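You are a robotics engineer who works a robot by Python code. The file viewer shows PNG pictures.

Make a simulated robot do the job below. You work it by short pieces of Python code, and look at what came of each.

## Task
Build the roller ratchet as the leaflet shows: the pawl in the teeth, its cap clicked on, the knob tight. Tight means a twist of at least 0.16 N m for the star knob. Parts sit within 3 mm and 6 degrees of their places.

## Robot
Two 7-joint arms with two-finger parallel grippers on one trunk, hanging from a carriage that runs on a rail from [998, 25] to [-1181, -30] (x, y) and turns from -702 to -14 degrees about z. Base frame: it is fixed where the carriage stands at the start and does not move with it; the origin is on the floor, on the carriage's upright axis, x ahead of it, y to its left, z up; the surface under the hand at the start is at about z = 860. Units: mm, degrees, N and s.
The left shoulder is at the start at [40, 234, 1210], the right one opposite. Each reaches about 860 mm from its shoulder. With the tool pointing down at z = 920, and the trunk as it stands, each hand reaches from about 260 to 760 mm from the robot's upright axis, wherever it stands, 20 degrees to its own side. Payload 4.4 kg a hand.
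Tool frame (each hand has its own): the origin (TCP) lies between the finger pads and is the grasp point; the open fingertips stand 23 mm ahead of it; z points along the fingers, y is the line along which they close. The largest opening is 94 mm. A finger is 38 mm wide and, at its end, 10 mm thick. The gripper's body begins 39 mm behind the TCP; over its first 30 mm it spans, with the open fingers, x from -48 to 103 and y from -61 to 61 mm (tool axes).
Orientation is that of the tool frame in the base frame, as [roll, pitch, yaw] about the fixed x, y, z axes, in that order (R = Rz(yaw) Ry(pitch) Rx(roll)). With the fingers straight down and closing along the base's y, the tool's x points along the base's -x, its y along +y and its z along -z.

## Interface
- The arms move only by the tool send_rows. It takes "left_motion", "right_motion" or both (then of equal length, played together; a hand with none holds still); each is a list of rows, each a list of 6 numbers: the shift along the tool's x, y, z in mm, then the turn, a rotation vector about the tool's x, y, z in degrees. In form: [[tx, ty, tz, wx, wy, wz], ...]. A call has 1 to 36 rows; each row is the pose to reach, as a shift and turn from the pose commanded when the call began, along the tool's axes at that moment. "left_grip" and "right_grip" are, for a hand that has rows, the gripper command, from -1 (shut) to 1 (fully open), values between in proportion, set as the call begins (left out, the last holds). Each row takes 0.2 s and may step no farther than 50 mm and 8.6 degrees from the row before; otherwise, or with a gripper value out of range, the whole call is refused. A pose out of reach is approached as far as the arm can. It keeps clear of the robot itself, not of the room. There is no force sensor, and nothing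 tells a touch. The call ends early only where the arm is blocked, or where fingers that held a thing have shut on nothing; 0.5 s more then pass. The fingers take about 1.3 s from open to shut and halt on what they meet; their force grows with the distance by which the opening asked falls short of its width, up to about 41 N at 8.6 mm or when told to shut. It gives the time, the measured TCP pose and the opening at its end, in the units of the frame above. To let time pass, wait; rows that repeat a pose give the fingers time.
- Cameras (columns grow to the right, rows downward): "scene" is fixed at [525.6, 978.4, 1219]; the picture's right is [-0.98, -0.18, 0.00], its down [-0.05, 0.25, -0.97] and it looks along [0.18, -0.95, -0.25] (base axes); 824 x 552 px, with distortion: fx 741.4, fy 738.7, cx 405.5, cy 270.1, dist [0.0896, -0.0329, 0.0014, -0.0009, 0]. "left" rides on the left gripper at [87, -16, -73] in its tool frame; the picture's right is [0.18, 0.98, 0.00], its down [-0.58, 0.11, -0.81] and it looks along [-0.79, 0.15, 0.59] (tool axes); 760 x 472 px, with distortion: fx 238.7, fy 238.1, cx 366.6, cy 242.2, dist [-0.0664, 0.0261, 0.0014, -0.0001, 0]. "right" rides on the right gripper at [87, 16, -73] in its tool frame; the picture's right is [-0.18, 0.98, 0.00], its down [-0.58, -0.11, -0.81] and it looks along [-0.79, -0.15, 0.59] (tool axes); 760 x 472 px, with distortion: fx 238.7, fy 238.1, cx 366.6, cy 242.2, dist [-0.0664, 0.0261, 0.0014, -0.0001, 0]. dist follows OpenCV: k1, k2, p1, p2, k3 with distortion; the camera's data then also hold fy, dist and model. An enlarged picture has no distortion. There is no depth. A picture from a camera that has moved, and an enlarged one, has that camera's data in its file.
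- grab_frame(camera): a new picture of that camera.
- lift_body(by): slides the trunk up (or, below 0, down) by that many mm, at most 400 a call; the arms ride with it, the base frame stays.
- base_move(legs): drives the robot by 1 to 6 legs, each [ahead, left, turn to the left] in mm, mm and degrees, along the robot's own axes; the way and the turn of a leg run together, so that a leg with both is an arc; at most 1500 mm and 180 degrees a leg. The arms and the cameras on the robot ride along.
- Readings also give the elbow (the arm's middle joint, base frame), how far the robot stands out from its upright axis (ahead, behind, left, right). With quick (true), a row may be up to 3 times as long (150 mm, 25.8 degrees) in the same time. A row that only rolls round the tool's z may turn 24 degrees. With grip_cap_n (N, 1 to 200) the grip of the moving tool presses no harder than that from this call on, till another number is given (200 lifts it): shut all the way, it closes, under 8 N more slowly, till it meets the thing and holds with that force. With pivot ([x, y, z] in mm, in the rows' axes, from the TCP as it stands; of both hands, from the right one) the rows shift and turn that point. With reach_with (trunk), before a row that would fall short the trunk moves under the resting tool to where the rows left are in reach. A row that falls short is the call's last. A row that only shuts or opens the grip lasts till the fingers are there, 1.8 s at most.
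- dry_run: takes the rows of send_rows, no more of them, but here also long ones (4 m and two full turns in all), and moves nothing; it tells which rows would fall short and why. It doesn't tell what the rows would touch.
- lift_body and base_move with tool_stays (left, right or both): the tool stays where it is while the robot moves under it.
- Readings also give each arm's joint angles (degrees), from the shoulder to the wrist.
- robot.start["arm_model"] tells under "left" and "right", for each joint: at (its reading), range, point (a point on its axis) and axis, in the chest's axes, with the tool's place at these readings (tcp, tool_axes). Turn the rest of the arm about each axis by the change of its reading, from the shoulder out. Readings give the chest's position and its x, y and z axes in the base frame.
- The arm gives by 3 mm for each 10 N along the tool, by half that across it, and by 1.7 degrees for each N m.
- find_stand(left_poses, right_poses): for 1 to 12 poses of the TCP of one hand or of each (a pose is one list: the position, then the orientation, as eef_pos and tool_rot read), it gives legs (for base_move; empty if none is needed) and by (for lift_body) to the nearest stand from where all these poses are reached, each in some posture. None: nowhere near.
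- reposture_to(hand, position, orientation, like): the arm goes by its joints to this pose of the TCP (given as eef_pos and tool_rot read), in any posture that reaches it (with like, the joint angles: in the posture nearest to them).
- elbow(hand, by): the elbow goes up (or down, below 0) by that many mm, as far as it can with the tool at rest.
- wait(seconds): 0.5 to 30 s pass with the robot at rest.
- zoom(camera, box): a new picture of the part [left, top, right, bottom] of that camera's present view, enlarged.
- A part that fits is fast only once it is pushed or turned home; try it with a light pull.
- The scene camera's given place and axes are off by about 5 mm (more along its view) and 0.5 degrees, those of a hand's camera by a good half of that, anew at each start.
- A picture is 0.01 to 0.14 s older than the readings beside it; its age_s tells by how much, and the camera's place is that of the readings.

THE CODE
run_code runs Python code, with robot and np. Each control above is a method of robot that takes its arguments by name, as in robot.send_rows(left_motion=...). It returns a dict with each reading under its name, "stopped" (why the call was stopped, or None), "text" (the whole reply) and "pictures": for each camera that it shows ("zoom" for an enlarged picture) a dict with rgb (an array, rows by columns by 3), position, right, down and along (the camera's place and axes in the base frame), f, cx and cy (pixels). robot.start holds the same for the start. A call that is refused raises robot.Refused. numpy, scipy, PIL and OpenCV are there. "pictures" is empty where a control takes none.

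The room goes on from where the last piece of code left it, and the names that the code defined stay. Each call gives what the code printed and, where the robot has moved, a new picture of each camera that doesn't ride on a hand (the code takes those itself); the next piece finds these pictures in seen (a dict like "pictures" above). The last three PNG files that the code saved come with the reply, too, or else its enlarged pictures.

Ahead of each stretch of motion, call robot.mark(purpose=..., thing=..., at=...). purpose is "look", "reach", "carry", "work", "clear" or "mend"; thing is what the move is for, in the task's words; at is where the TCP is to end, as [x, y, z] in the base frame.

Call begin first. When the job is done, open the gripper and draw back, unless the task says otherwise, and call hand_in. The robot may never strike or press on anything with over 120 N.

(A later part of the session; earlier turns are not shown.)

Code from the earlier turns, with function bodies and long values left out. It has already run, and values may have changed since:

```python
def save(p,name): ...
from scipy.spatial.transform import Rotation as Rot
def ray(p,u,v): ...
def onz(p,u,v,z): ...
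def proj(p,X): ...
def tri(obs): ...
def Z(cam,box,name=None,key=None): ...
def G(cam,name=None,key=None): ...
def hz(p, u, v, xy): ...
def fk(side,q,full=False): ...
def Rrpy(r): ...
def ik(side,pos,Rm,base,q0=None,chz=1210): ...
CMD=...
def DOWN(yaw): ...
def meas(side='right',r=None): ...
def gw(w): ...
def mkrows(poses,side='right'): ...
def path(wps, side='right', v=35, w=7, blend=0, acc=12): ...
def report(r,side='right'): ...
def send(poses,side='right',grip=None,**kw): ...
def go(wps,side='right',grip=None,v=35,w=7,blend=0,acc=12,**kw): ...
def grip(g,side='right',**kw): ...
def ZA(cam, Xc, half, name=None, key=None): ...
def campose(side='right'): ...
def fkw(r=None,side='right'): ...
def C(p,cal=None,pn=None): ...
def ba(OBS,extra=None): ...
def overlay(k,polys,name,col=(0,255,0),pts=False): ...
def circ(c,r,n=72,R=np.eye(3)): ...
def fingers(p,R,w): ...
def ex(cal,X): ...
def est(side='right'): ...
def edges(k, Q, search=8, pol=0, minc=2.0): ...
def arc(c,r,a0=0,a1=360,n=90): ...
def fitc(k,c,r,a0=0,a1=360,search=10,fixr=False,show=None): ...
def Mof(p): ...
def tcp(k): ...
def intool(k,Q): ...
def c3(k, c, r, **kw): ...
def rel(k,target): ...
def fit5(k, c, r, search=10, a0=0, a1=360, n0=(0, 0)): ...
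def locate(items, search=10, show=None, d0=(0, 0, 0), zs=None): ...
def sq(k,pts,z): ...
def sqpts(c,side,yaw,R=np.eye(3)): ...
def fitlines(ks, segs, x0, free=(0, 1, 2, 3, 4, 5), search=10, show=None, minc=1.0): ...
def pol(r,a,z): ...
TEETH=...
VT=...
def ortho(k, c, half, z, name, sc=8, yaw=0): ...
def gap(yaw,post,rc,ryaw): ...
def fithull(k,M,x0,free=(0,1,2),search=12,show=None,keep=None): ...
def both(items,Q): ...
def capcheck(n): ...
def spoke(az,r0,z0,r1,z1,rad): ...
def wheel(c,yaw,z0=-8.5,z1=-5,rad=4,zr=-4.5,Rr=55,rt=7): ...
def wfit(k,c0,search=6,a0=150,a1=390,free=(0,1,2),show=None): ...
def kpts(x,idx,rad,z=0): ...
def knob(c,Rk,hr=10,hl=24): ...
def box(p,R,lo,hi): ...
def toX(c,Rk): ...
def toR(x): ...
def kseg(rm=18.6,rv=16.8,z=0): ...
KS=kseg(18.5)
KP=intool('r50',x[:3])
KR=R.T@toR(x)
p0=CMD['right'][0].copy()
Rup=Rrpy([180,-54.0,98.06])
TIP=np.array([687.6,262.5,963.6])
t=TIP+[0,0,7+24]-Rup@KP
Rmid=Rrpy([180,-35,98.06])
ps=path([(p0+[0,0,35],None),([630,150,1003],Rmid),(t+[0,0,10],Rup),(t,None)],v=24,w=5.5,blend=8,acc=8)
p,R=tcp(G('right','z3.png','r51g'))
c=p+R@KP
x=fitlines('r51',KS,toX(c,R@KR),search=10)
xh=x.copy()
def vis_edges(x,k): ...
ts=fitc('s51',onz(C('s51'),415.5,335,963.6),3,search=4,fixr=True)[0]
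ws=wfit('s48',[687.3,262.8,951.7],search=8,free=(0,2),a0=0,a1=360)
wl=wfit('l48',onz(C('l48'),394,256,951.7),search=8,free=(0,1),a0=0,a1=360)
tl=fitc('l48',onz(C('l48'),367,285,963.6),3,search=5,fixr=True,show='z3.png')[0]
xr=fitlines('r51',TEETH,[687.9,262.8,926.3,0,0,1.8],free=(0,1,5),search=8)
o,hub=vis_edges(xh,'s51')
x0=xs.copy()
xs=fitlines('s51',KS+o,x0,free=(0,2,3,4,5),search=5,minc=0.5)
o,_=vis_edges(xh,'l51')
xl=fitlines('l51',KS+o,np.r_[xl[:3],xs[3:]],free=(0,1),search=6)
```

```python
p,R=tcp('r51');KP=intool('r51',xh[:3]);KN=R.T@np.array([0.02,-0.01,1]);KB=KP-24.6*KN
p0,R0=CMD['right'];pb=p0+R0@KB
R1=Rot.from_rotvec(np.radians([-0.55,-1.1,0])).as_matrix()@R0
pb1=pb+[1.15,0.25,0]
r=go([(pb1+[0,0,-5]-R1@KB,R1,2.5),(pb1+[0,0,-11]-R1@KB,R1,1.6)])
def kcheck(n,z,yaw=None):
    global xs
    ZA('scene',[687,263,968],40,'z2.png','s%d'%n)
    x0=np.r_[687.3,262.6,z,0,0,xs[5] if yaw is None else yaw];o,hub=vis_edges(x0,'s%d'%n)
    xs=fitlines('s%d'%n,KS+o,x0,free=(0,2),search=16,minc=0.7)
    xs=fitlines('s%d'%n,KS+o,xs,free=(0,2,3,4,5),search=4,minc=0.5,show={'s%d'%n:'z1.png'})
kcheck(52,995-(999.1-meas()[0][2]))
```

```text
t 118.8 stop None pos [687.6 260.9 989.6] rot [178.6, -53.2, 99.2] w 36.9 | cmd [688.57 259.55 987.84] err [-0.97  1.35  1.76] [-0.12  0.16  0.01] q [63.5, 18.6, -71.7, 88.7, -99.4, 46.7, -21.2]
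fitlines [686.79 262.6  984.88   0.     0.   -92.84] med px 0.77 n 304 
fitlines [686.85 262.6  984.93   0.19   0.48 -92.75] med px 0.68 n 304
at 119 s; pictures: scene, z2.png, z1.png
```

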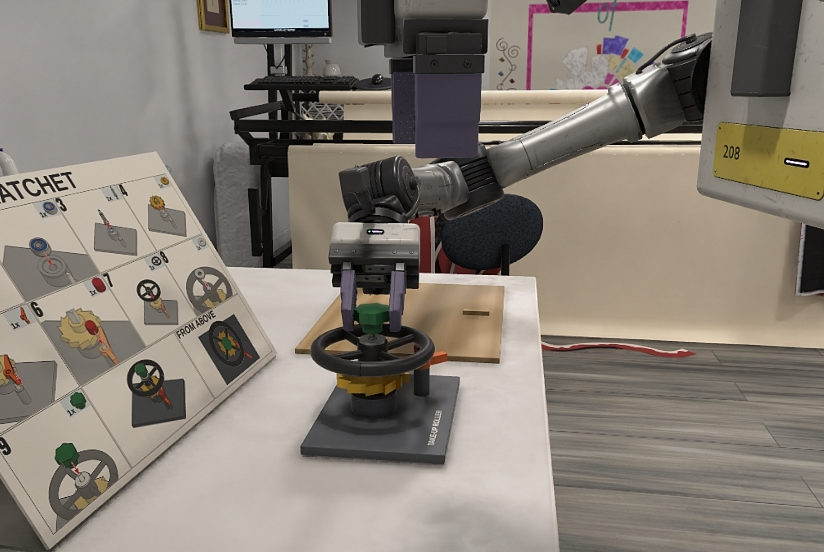

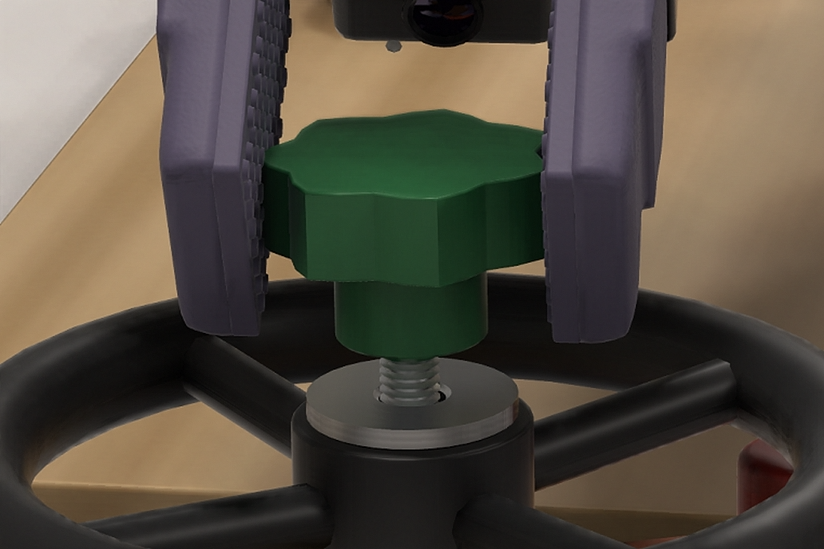

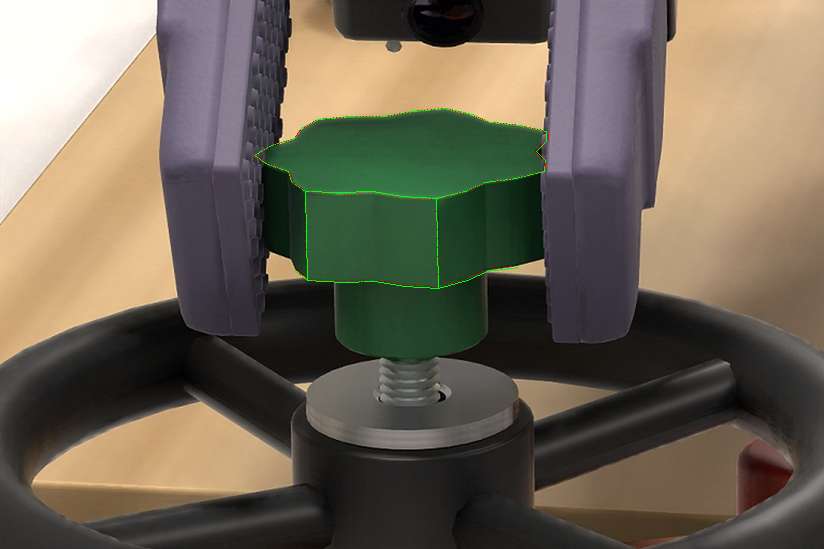

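```python
p0=CMD['right'][0].copy()
r=go([(p0+[0.3,0,-2.5],None)],v=1.5)
kcheck(53,983.7)
```

```text
t 119.6 stop None pos [688.2 259.7 986. ] rot [178.4, -53.0, 99.4] w 36.9 | cmd [688.87 259.55 985.34] err [-0.67  0.15  0.66] [-0.29  0.01  0.05] q [63.3, 18.5, -71.8, 88.3, -99.3, 46.6, -21.7]
fitlines [687.67 262.6  981.98   0.     0.   -92.75] med px 0.74 n 304 
fitlines [687.69 262.6  981.98  -0.06   0.34 -92.79] med px 0.53 n 304
at 120 s; pictures: scene, z2.png, z1.png
```

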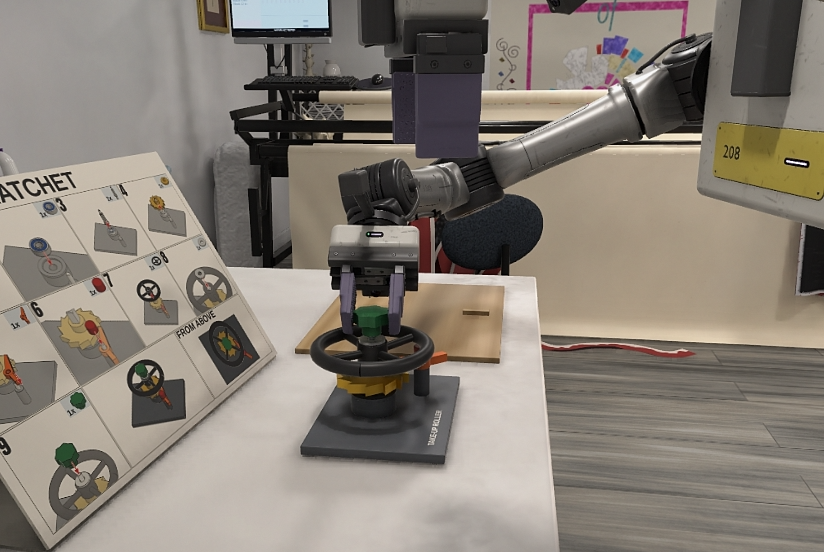

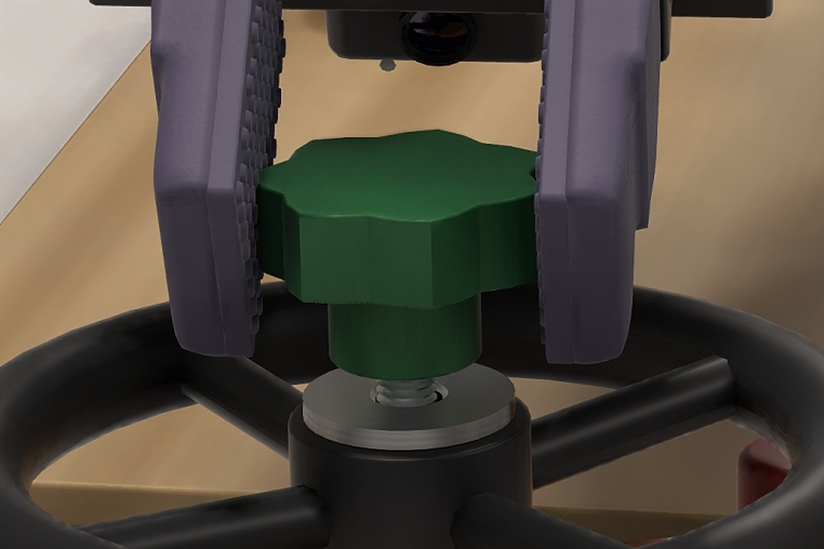

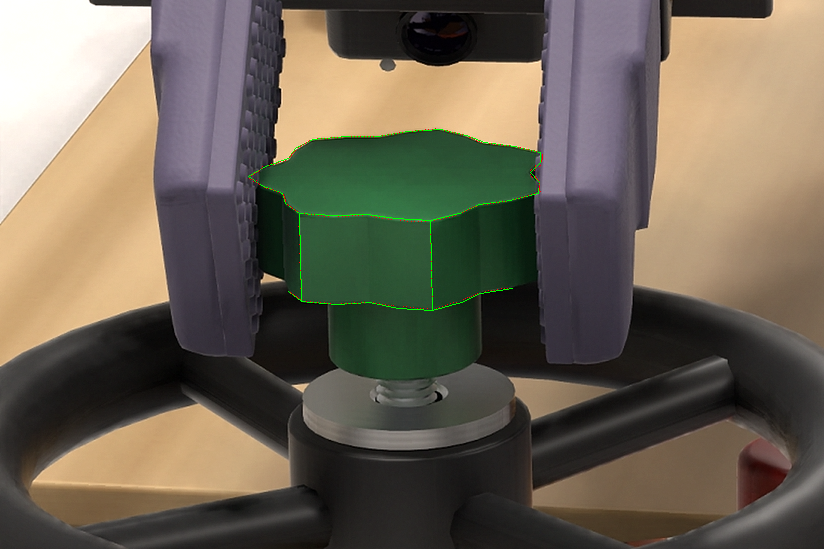

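```python
p0=CMD['right'][0].copy()
r=go([(p0+[-0.2,0,-4.8],None)],v=1.5)
kcheck(54,982-(986.3-meas()[0][2]))
```

```text
t 120.6 stop None pos [688.2 259.8 986. ] rot [178.5, -53.4, 99.5] w 36.9 | cmd [688.67 259.55 980.54] err [-0.47  0.25  5.46] [0.09 0.13 0.23] q [63.1, 18.6, -71.7, 88.4, -99.3, 46.3, -21.8]
fitlines [687.67 262.6  981.83   0.     0.   -92.79] med px 0.78 n 304 
fitlines [687.7  262.6  981.83  -0.19   0.29 -92.71] med px 0.57 n 304
at 121 s; pictures: scene, z2.png, z1.png
```

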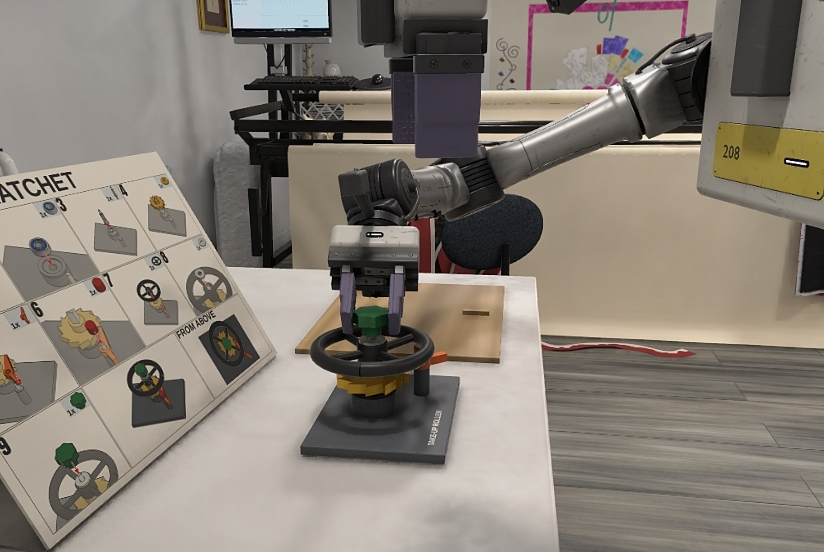

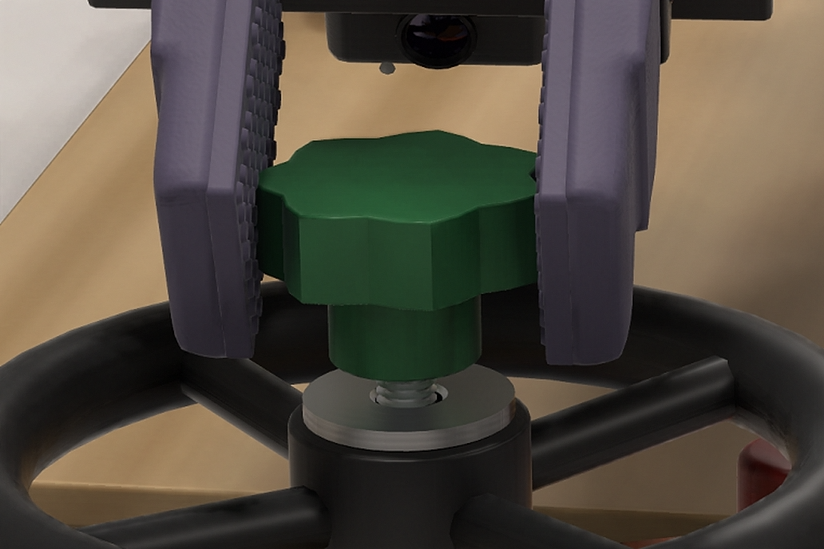

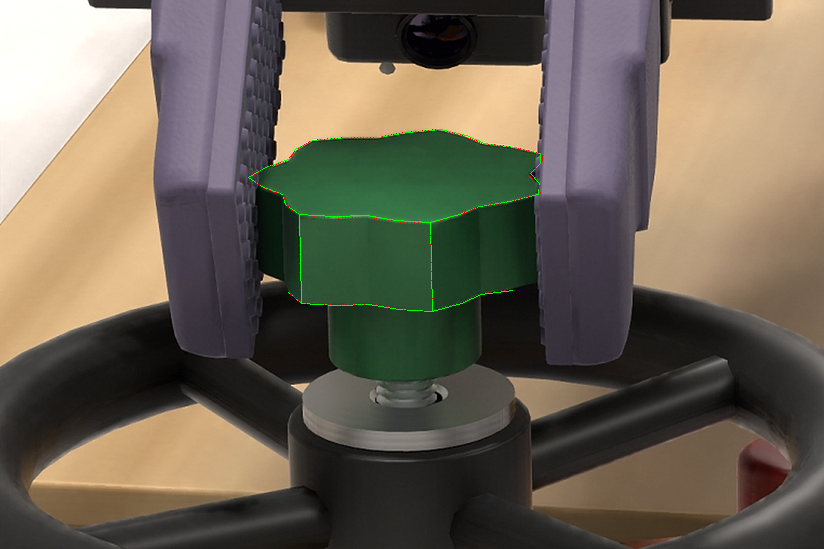

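```python
p0=CMD['right'][0].copy();R0=CMD['right'][1]
KC=np.array([688.2,262.0,985.0])
robot.mark(purpose='reach',thing='star knob',at=[688.0,262.3,984.0])
r=send([(p0+[0,0,3.5],R0),(p0+[0,0,4.6],R0)],grip=gw(56),grip_cap_n=200)
ps=path([(KC+[0,0,2],DOWN(100))],v=10,w=8.2,acc=14)
def rollrows(p,y0,y1,step=23):
    n=int(np.ceil(abs(y1-y0)/step))+1
    w=np.ones(n);w[0]=w[-1]=0.5
    return [(np.array(p,float),DOWN(y0+(y1-y0)*f)) for f in np.cumsum(w)/w.sum()]
ps+=rollrows(KC+[0,0,2],100,228.5)
print(len(ps),robot.dry_run(right_motion=mkrows(ps))['text'])
r=send(ps);print([l for l in r['text'].split('\n') if 'allow' in l])
kcheck(55,982)
ZA('right',[687.7,262.6,975],50,'z3.png','r55');print(tcp('r55')[0])
xh=fitlines('r55',KS,xs,free=(0,1),search=20);xh=fitlines('r55',KS,xh,free=(0,1,2,5),search=5,show={'r55':'z3.png'})
```

```text
t 121.5 stop None pos [687.2 259.7 984.3] rot [178.3, -53.4, 99.5] w 55.9 | cmd [688.67 259.55 985.14] err [-1.47  0.15 -0.84] [0.11 0.01 0.07] q [63.1, 18.6, -71.7, 88.4, -99.3, 46.2, -22.0]
14 every row is in reach
t 124.7 stop None pos [685.7 263.2 987.9] rot [-180.0, 0.0, -131.0] w 55.9 | cmd [688.2 262.  987. ] err [-2.5  1.2  0.9] [-0.  -0.   0.5] q [84.9, 0.4, -92.2, 68.4, -94.0, 86.0, -142.2]
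["right joints allow a turn about the tool's z of: [330.0, -30.0]"]
fitlines [687.08 262.6  982.     0.     0.   -92.71] med px 0.69 n 193 
fitlines [687.07 262.6  982.06   0.21   0.17 -93.06] med px 0.49 n 208 
[687.97 261.62 988.13]
fitlines [688.39 261.77 982.06   0.21   0.17 -93.06] med px 0.80 n 224 ('intool', array([-0.37, -0.22,  6.07]))
fitlines [689.22 262.38 981.27   0.21   0.17 -92.15] med px 0.41 n 224 ('intool', array([-1.38, -0.45,  6.86]))
at 125 s; pictures: scene, z2.png, z1.png, z3.png
```

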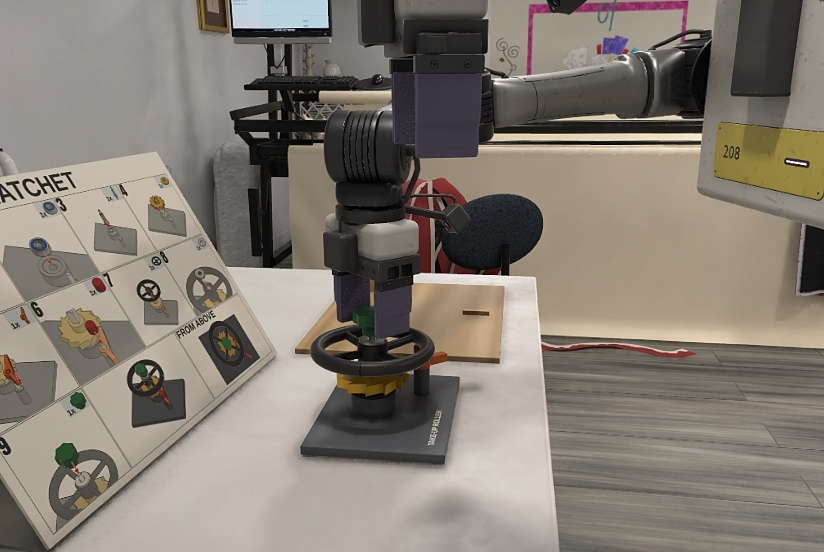

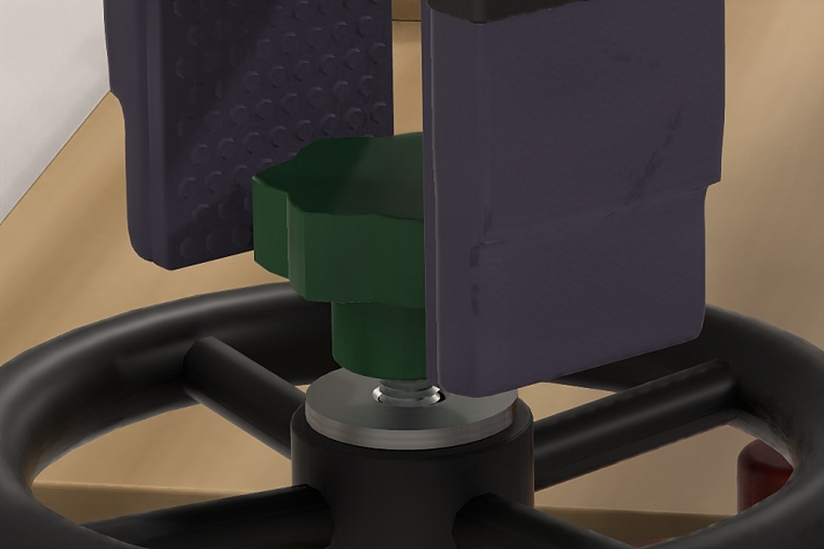

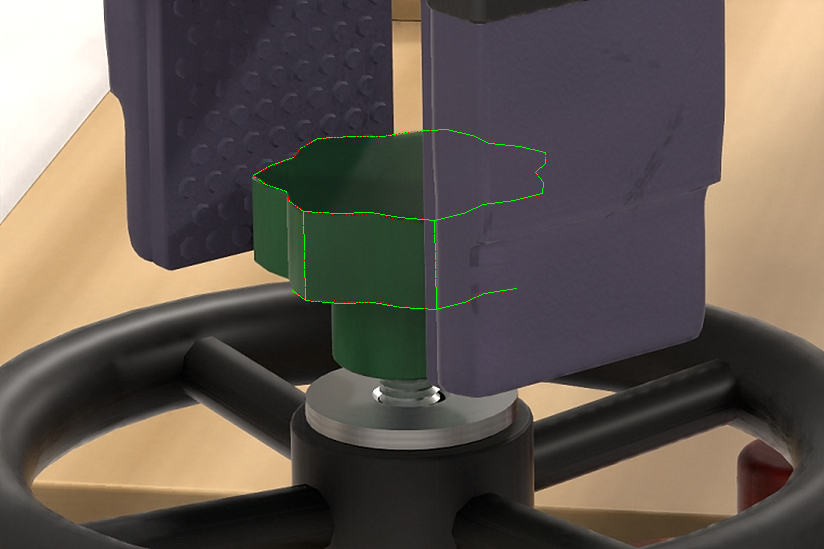

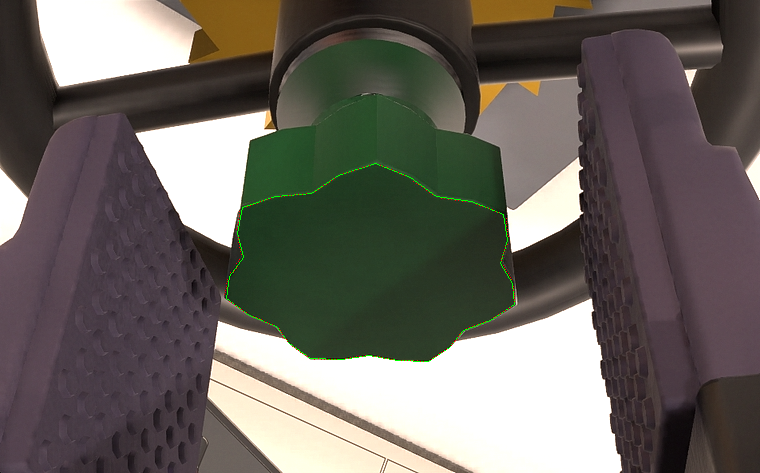

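```python
p0=CMD['right'][0].copy();R0=CMD['right'][1]
pk=p0+R0@[-0.6,-0.4,3.5]
robot.mark(purpose='work',thing='star knob',at=[float(v) for v in pk])
r=send([(pk,R0)],grip=-1,grip_cap_n=10)
if r['right_gripper_width']>38.5: r=grip(-1)
pk=pk-[0,0,0.8]
r=send([(pk,DOWN(224))]+rollrows(pk,224,100,step=20))
def kc2(n,z,yaw):
    global xs,xh,xr
    kcheck(n,z,yaw)
    ZA('right',[687.7,262.6,970],50,'z3.png','r%d'%n)
    xh=fitlines('r%d'%n,KS,xs,free=(0,1,5),search=20);xh=fitlines('r%d'%n,KS,xh,free=(0,1,2,5),search=5)
    p,R=tcp('r%d'%n);ty=np.degrees(np.arctan2(R[1,0],R[0,0]));print('knob yaw in hand',(xh[5]-ty)%(360/7),'tool yaw',ty)
    ZA('scene',[687,263,912],48,None,'s%dr'%n)
    xr=fitlines('s%dr'%n,VT,[687.5,262.8,926.3,0,0,RY[0]],free=(0,2,5),search=10);RY[0]=xr[5]
RY=[1.8]
kc2(56,981.5,-92.5-128.5)
```

```text
t 125.9 stop None pos [685.9 263.1 983.9] rot [180.0, 0.0, -131.5] w 43.8 | cmd [688.9  262.18 983.5 ] err [-3.    0.92  0.4 ] [ 0.  0. -0.] q [84.6, 0.2, -92.4, 68.0, -94.1, 85.7, -142.0]
t 126.4 stop None pos [686.1 262.9 983.9] rot [180.0, 0.0, -131.5] w 37.6 | cmd [688.9  262.18 983.5 ] err [-2.8   0.72  0.4 ] [ 0.  0. -0.] q [84.6, 0.2, -92.4, 68.0, -94.1, 85.7, -142.0]
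t 128.6 stop None pos [688.1 262.7 983.1] rot [-179.9, 0.1, 99.9] w 37.3 | cmd [688.9  262.18 982.7 ] err [-0.8   0.52  0.4 ] [-0.12  0.08 -0.1 ] q [83.0, 0.2, -89.9, 67.8, -96.5, 87.6, -13.8]
fitlines [ 687.76  262.6   981.52    0.      0.   -221.  ] med px 0.48 n 304 
fitlines [ 687.88  262.6   981.52   -0.      0.1  -220.52] med px 0.49 n 304 
fitlines [ 689.66  263.45  981.52   -0.      0.1  -221.2 ] med px 0.51 n 224 ('intool', array([ 0.56, -0.04,  1.72]))
fitlines [ 689.64  263.24  981.34   -0.      0.1  -221.24] med px 0.47 n 224 ('intool', array([ 0.35, -0.1 ,  1.91]))
knob yaw in hand 38.693635406683384 tool yaw 100.06354573493803
fitlines [687.96 262.8  925.86   0.     0.    -2.9 ] med px 0.38 n 88
at 129 s; pictures: scene, z2.png, z1.png, z3.png
```

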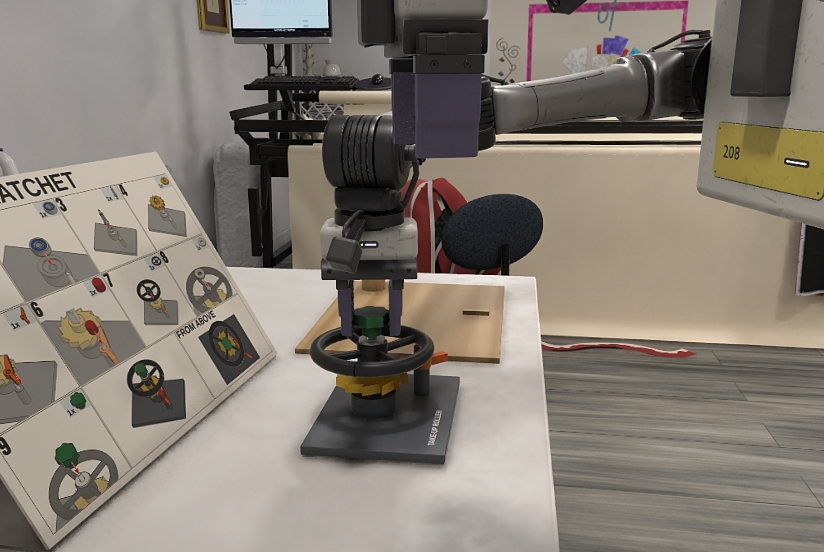

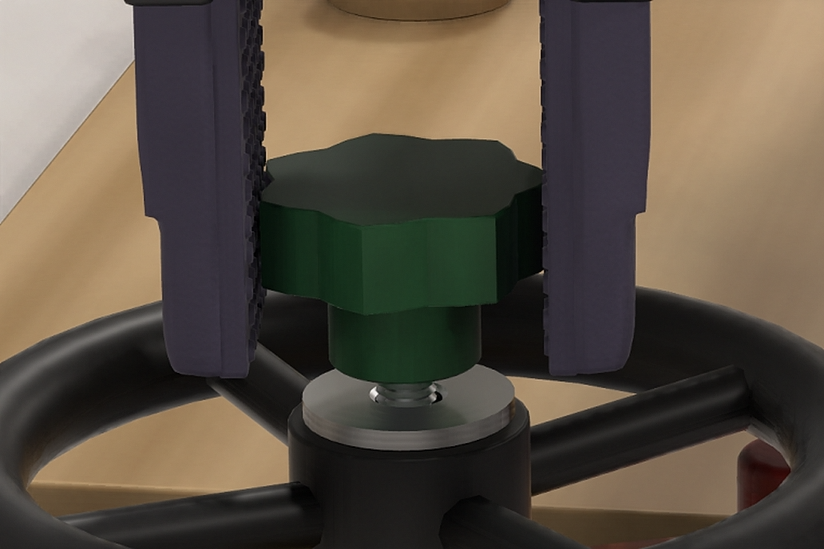

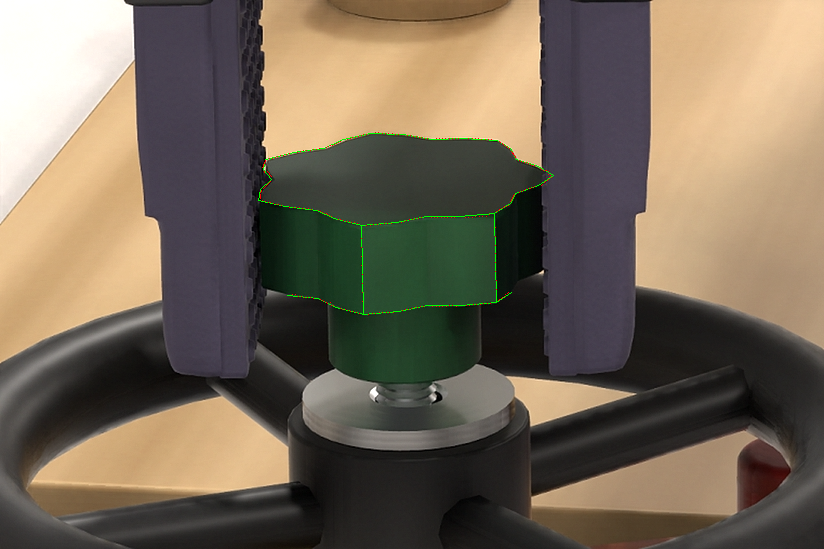

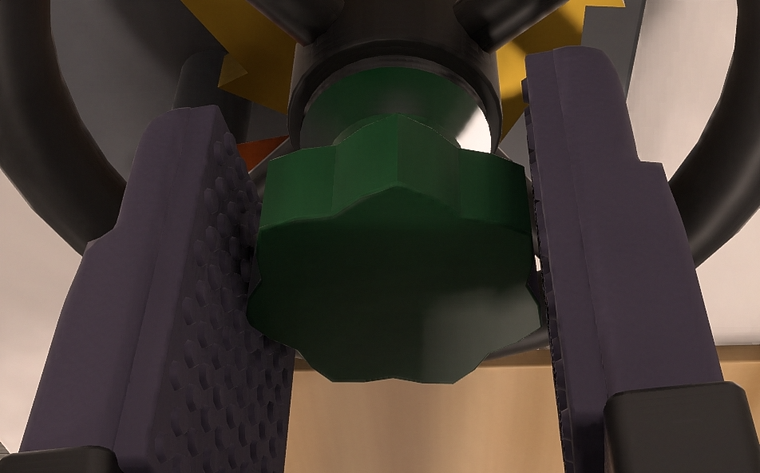

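```python
pk=pk+[-0.3,0,-0.6]
r=send([(pk,DOWN(95))]+rollrows(pk,95,-80.1,step=22))
kc2(57,980.8,-221-180)
ZA('left',[680,240,915],60,'z3.png','l57')
```

```text
t 130.9 stop None pos [687.4 263.9 982.3] rot [179.9, -0.1, -80.2] w 37.3 | cmd [688.6  262.18 982.1 ] err [-1.2   1.72  0.2 ] [-0.12  0.08 -0.1 ] q [77.9, -0.1, -81.5, 67.9, -104.3, 93.2, 165.3]
fitlines [ 687.44  262.6   981.31    0.      0.   -401.  ] med px 0.83 n 304 
fitlines [ 687.45  262.6   981.16    0.77    0.14 -401.18] med px 0.26 n 304 
fitlines [ 687.72  262.84  981.16    0.77    0.14 -401.93] med px 1.17 n 224 ('intool', array([ 0.05, -0.26,  2.11]))
fitlines [ 687.73  263.98  980.13    0.77    0.14 -400.9 ] med px 0.55 n 224 ('intool', array([-1.08, -0.47,  3.14]))
knob yaw in hand 39.27153959134593 tool yaw -80.1729505040277
fitlines [687.96 262.8  926.17   0.     0.    -3.07] med px 0.29 n 89
at 131 s; pictures: scene, z2.png, z1.png, z3.png
```

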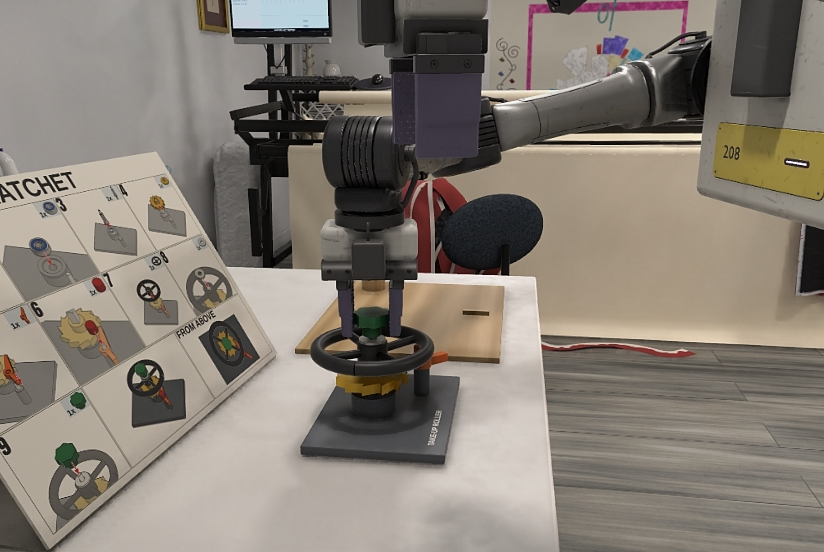

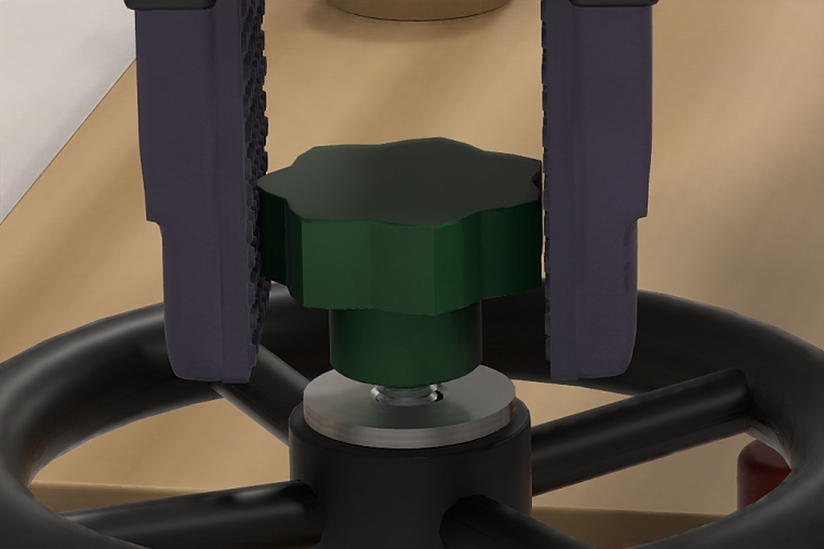

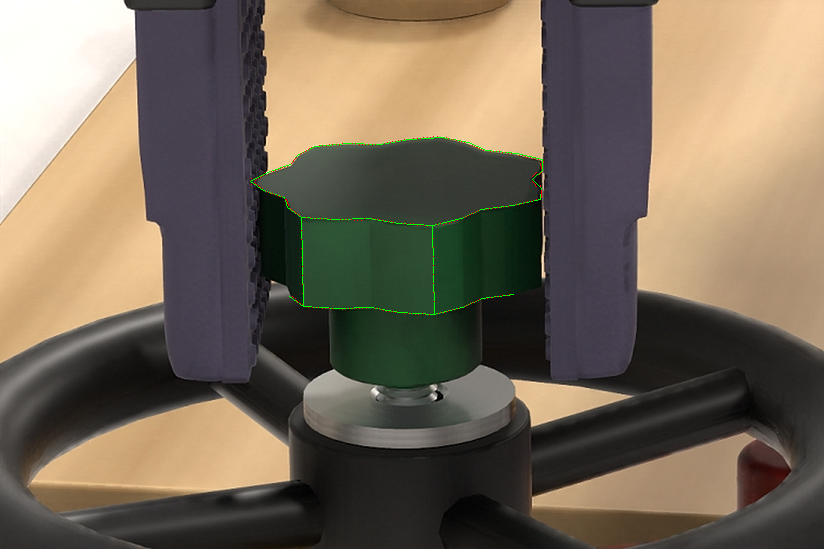

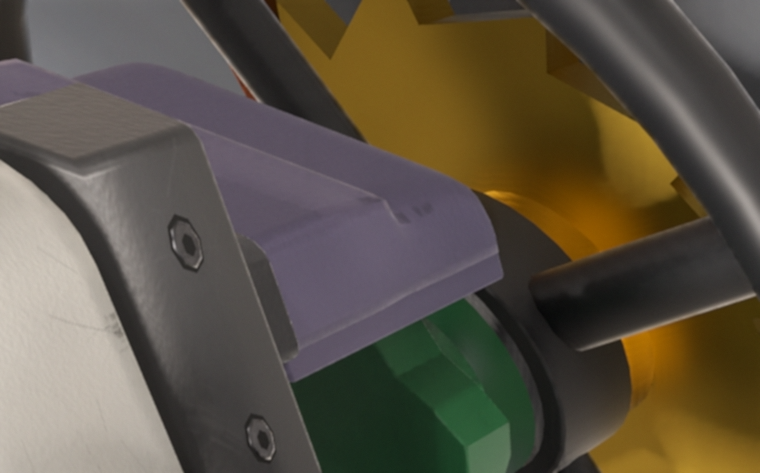

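```python
ZA('right',[675,230,914],45,'z1.png','r57p')
ortho('r57p',[675,232],35,914.3,'z2.png',sc=9)
def gapk(n):
    k='s%d'%n
    w=fitlines(k,[(pol(14.04,a,0),pol(14.04,a+10,0)) for a in range(-20,220,10)],[687.5,262.6,951.9,0,0,0],free=(0,2),search=5)
    x0=np.r_[xs[0],262.6,xs[2]-0.7,0,0,0];o,hub=vis_edges(x0,k);h=fitlines(k,hub,x0,free=(0,2),search=5)
    print('knob top over washer %.2f, hub gap %.2f'%(xs[2]-w[2],h[2]-24-w[2]))
gapk(57)
```

```text
fitlines [687.23 262.6  951.93   0.     0.     0.  ] med px 0.25 n 192 
fitlines [687.57 262.6  980.32   0.     0.     0.  ] med px 0.48 n 96 
knob top over washer 29.23, hub gap 4.39
at 131 s; pictures: z1.png, z2.png
```

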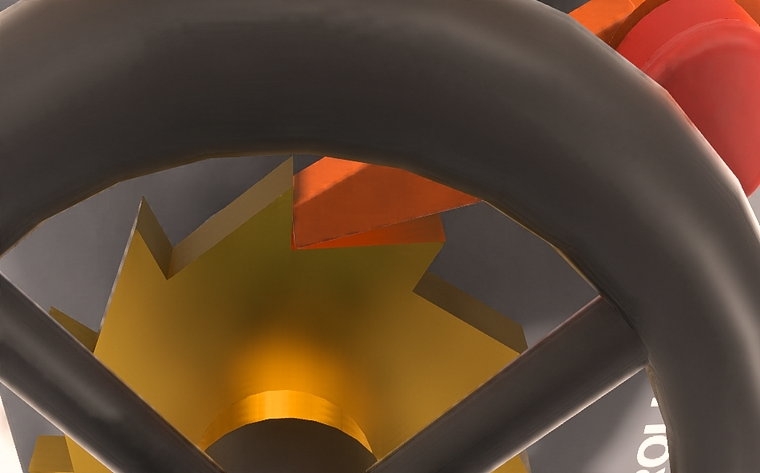

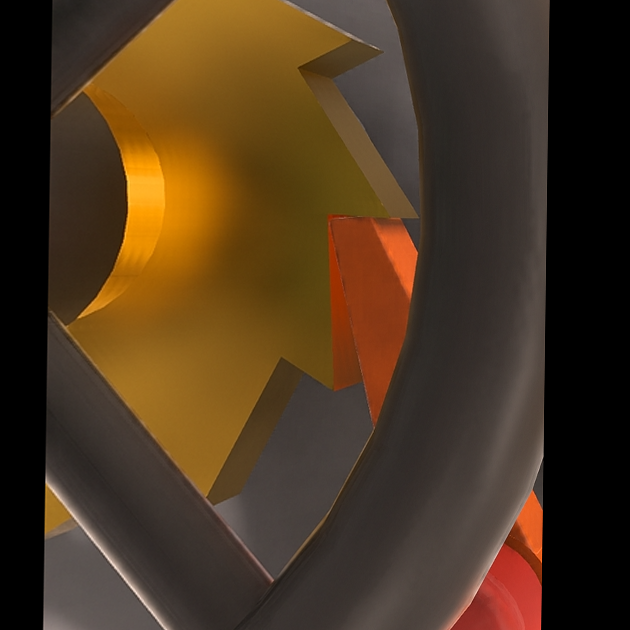

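```python
KY=[-401.1]
def regrip(y0,y1):
    r=grip(gw(47),grip_cap_n=200)
    assert r['right_gripper_width']>44
    r=send(rollrows(pk,y0,y1,step=23.5))
    r=grip(-1,grip_cap_n=10)
    if r['right_gripper_width']>38.5: r=grip(-1)
    assert r['right_gripper_width']<39.5
def stroke(y0,y1,step=22):
    global pk
    pk=pk-[0,0,1.25*(y0-y1)/360]
    r=send([(pk,DOWN(y0-5))]+rollrows(pk,y0-5,y1,step=step));KY[0]-=y0-y1
    return r
robot.mark(purpose='work',thing='star knob',at=[float(v) for v in pk])
regrip(-80.1,254.2);stroke(254.2,-80.1)
kc2(58,xs[2]-1.16,KY[0]);gapk(58)
```

```text
t 131.4 stop None pos [687.7 260.6 982.4] rot [179.9, 0.1, -80.3] w 47.2 | cmd [688.6  262.18 982.1 ] err [-0.9  -1.58  0.3 ] [ 0.08  0.12 -0.2 ] q [77.8, 0.1, -81.6, 68.0, -104.4, 93.1, 165.4]
t 135.0 stop None pos [687.1 263.  983.5] rot [-180.0, -0.2, -105.5] w 47.2 | cmd [688.6  262.18 982.1 ] err [-1.5   0.82  1.4 ] [-0.19  0.05  0.3 ] q [85.3, 0.2, -93.8, 67.9, -92.9, 84.9, -168.0]
t 136.4 stop None pos [687.2 262.9 983.6] rot [-180.0, -0.2, -105.5] w 37.5 | cmd [688.6  262.18 982.1 ] err [-1.4   0.72  1.5 ] [-0.19  0.05  0.3 ] q [85.4, 0.2, -93.8, 67.9, -92.9, 84.9, -168.0]
t 140.2 stop None pos [687.3 263.  981.6] rot [-179.6, -0.1, -80.0] w 37.5 | cmd [688.6  262.18 980.94] err [-1.3   0.82  0.66] [-0.03 -0.41  0.1 ] q [77.4, -0.2, -81.2, 68.1, -105.3, 93.4, 165.3]
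fitlines [ 686.99  262.6   979.8     0.      0.   -735.4 ] med px 0.48 n 304 
fitlines [ 687.05  262.6   979.8     0.21   -0.3  -734.99] med px 0.49 n 304 
fitlines [ 686.84  262.31  979.8     0.21   -0.3  -735.15] med px 1.16 n 224 ('intool', array([-0.36, -0.35,  2.  ]))
fitlines [ 686.79  263.21  978.9     0.21   -0.3  -735.42] med px 0.28 n 224 ('intool', array([-1.26, -0.46,  2.9 ]))
knob yaw in hand 13.165081595660965 tool yaw -80.01811527867378
fitlines [687.65 262.8  925.94   0.     0.    -2.64] med px 0.49 n 91 
fitlines [686.71 262.6  951.69   0.     0.     0.  ] med px 0.25 n 192 
fitlines [686.99 262.6  978.98   0.     0.     0.  ] med px 0.72 n 96 
knob top over washer 28.11, hub gap 3.29
at 140 s; pictures: scene, z2.png, z1.png, z3.png
```

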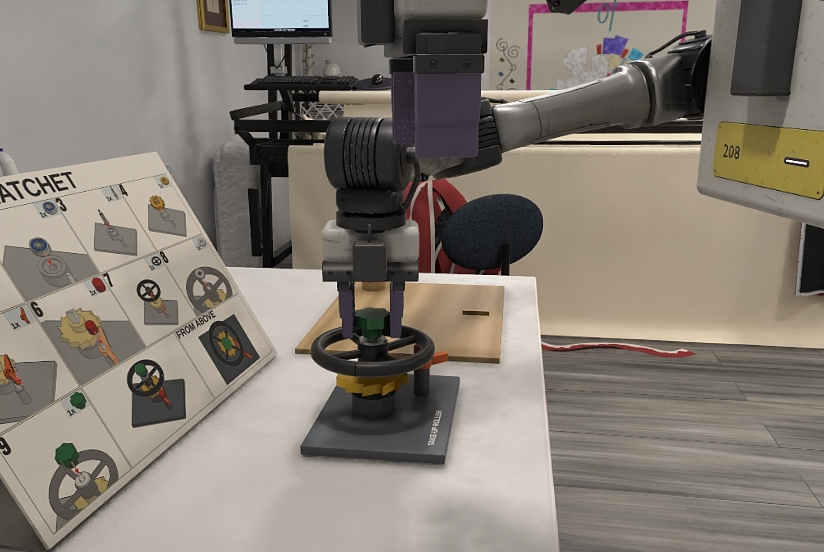

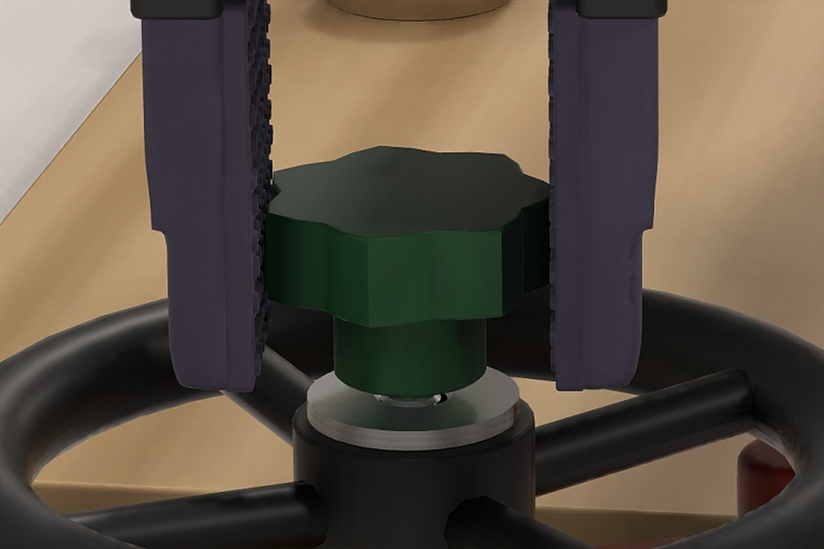

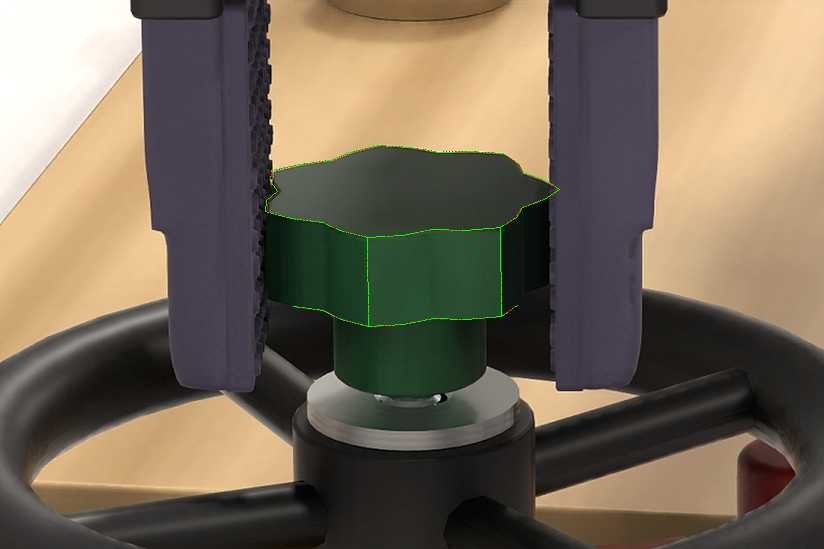

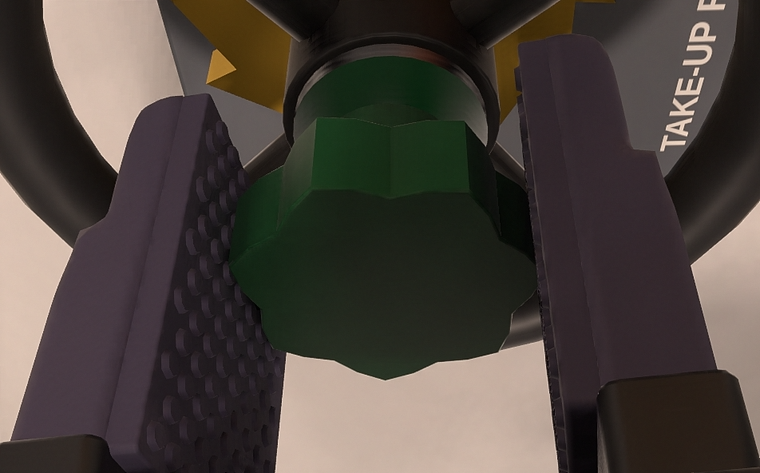

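```python
regrip(-80.1,254.2);stroke(254.2,-80.1)
kc2(59,xs[2]-1.16,KY[0]);gapk(59)
```

```text
t 140.8 stop None pos [687.  263.4 981.7] rot [179.7, -0.2, -80.0] w 47.3 | cmd [688.6  262.18 980.94] err [-1.6   1.22  0.76] [-0.25  0.26  0.1 ] q [77.4, -0.4, -81.0, 67.7, -105.0, 93.6, 165.1]
t 144.4 stop None pos [689.8 262.4 979.7] rot [179.8, 0.1, -105.6] w 47.3 | cmd [688.6  262.18 980.94] err [ 1.2   0.22 -1.24] [0.15 0.17 0.2 ] q [85.0, 0.2, -93.7, 67.6, -93.0, 84.5, -168.3]
t 145.8 stop None pos [689.4 262.6 979.8] rot [179.8, 0.1, -105.6] w 37.3 | cmd [688.6  262.18 980.94] err [ 0.8   0.42 -1.14] [0.15 0.17 0.2 ] q [85.0, 0.2, -93.7, 67.7, -93.0, 84.5, -168.2]
t 150.0 stop None pos [688.3 262.4 979. ] rot [-180.0, -0.2, -79.9] w 37.5 | cmd [688.6  262.18 979.78] err [-0.3   0.22 -0.78] [-0.2  -0.03  0.2 ] q [78.1, -0.1, -82.5, 67.7, -103.9, 92.4, 165.2]
fitlines [  687.56   262.6    978.85     0.       0.   -1069.7 ] med px 0.86 n 304 
fitlines [  687.59   262.6    978.76     0.52     0.28 -1069.88] med px 0.30 n 304 
fitlines [  688.44   262.     978.76     0.52     0.28 -1071.  ] med px 1.08 n 223 ('intool', array([ 0.18, -0.17,  1.09]))
fitlines [  688.48   263.52   977.49     0.52     0.28 -1069.32] med px 0.52 n 224 ('intool', array([-1.3 , -0.47,  2.36]))
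knob yaw in hand 39.20782911063071 tool yaw -79.96071183729912
fitlines [687.8  262.8  926.1    0.     0.    -2.61] med px 0.26 n 89 
fitlines [687.26 262.6  951.82   0.     0.     0.  ] med px 0.24 n 192 
fitlines [687.66 262.6  977.94   0.     0.     0.  ] med px 0.56 n 96 
knob top over washer 26.94, hub gap 2.12
at 150 s; pictures: scene, z2.png, z1.png, z3.png
```

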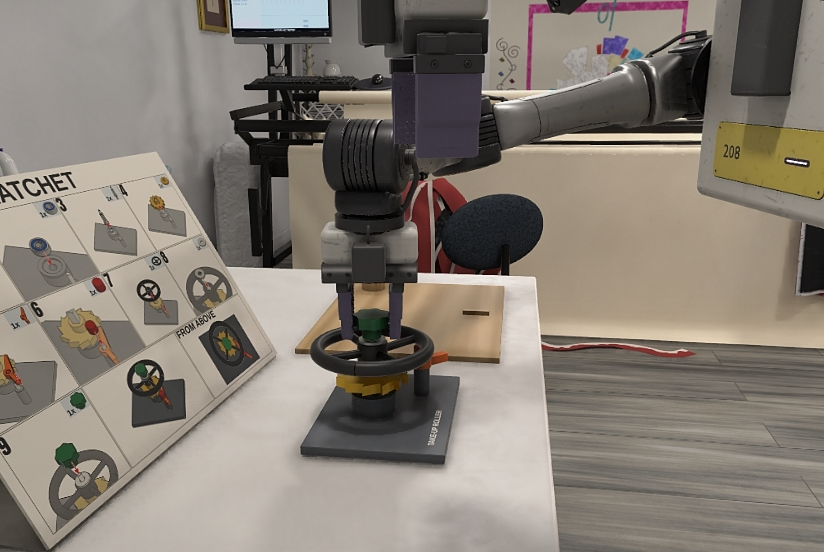

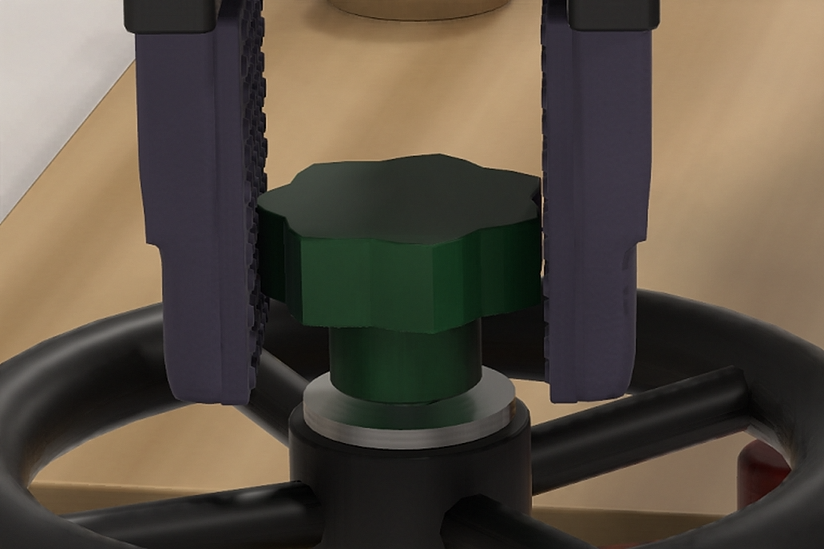

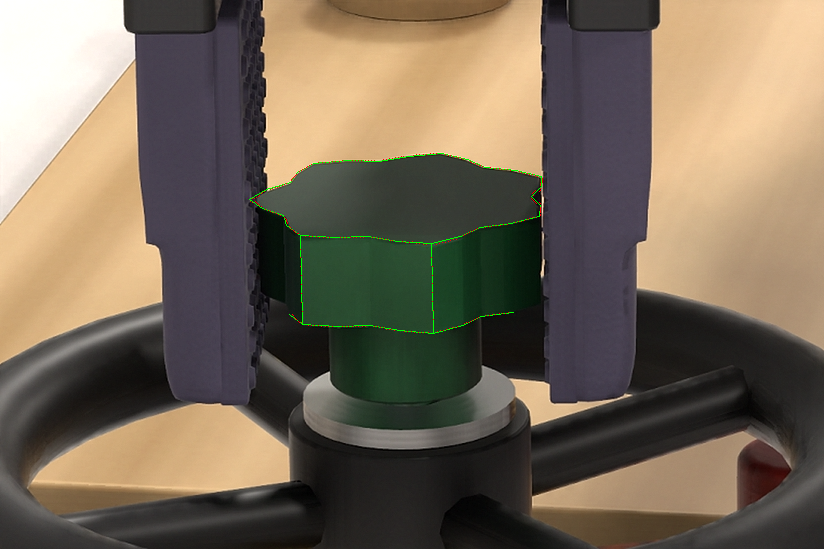

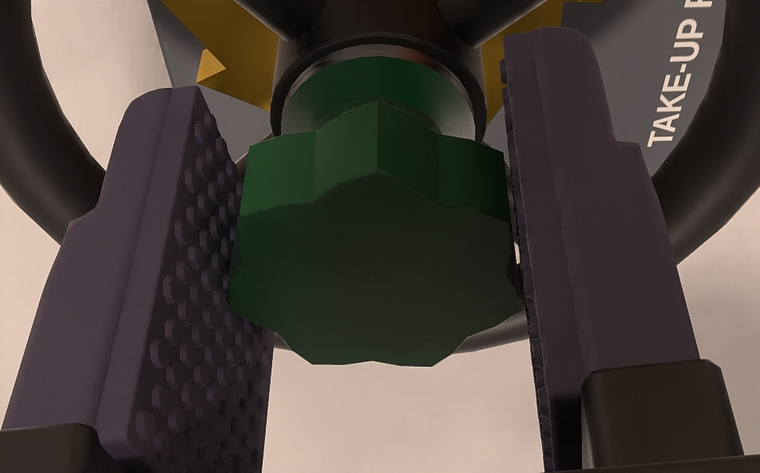

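```python
regrip(-80.1,254.2);stroke(254.2,-80.1)
kc2(60,xs[2]-1.16,KY[0]);gapk(60)
```

```text
t 151.4 stop None pos [688.4 262.6 979.4] rot [-180.0, -0.2, -79.9] w 47.2 | cmd [688.6  262.18 979.78] err [-0.2   0.42 -0.38] [-0.2  -0.03  0.2 ] q [78.1, -0.2, -82.5, 67.6, -103.9, 92.4, 165.2]
t 155.0 stop None pos [690.1 264.  980.9] rot [179.7, 0.1, -105.4] w 47.2 | cmd [688.6  262.18 979.78] err [1.5  1.82 1.12] [0.18 0.26 0.4 ] q [85.1, 0.2, -94.0, 67.4, -92.7, 84.3, -168.5]
t 156.4 stop None pos [688.7 262.8 980.9] rot [-180.0, 0.3, -105.5] w 37.5 | cmd [688.6  262.18 979.78] err [0.1  0.62 1.12] [ 0.29 -0.08  0.3 ] q [85.2, 0.2, -94.1, 67.9, -93.1, 84.1, -168.1]
t 160.2 stop None pos [687.2 262.7 979. ] rot [-179.8, 0.0, -80.0] w 37.5 | cmd [688.6  262.18 978.62] err [-1.4   0.52  0.38] [ 0.03 -0.2   0.1 ] q [77.5, -0.1, -81.7, 67.9, -104.9, 92.8, 165.2]
fitlines [  687.37   262.6    977.91     0.       0.   -1404.  ] med px 0.98 n 300 
fitlines [  687.55   262.6    977.73     0.89     0.1  -1403.33] med px 0.29 n 302 
fitlines [  687.81   261.11   977.73     0.89     0.1  -1403.75] med px 1.09 n 223 ('intool', array([ 0.99, -0.33,  1.53]))
fitlines [  687.59   262.75   976.11     0.89     0.1  -1403.64] med px 0.61 n 224 ('intool', array([-0.67, -0.39,  3.16]))
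knob yaw in hand 13.426503879793785 tool yaw -79.92598361276426
fitlines [687.71 262.8  926.29   0.     0.    -2.68] med px 0.27 n 88 
fitlines [687.06 262.6  951.98   0.     0.     0.  ] med px 0.25 n 192 
fitlines [687.45 262.6  977.11   0.     0.     0.  ] med px 0.25 n 96 
knob top over washer 25.75, hub gap 1.12
at 160 s; pictures: scene, z2.png, z1.png, z3.png
```

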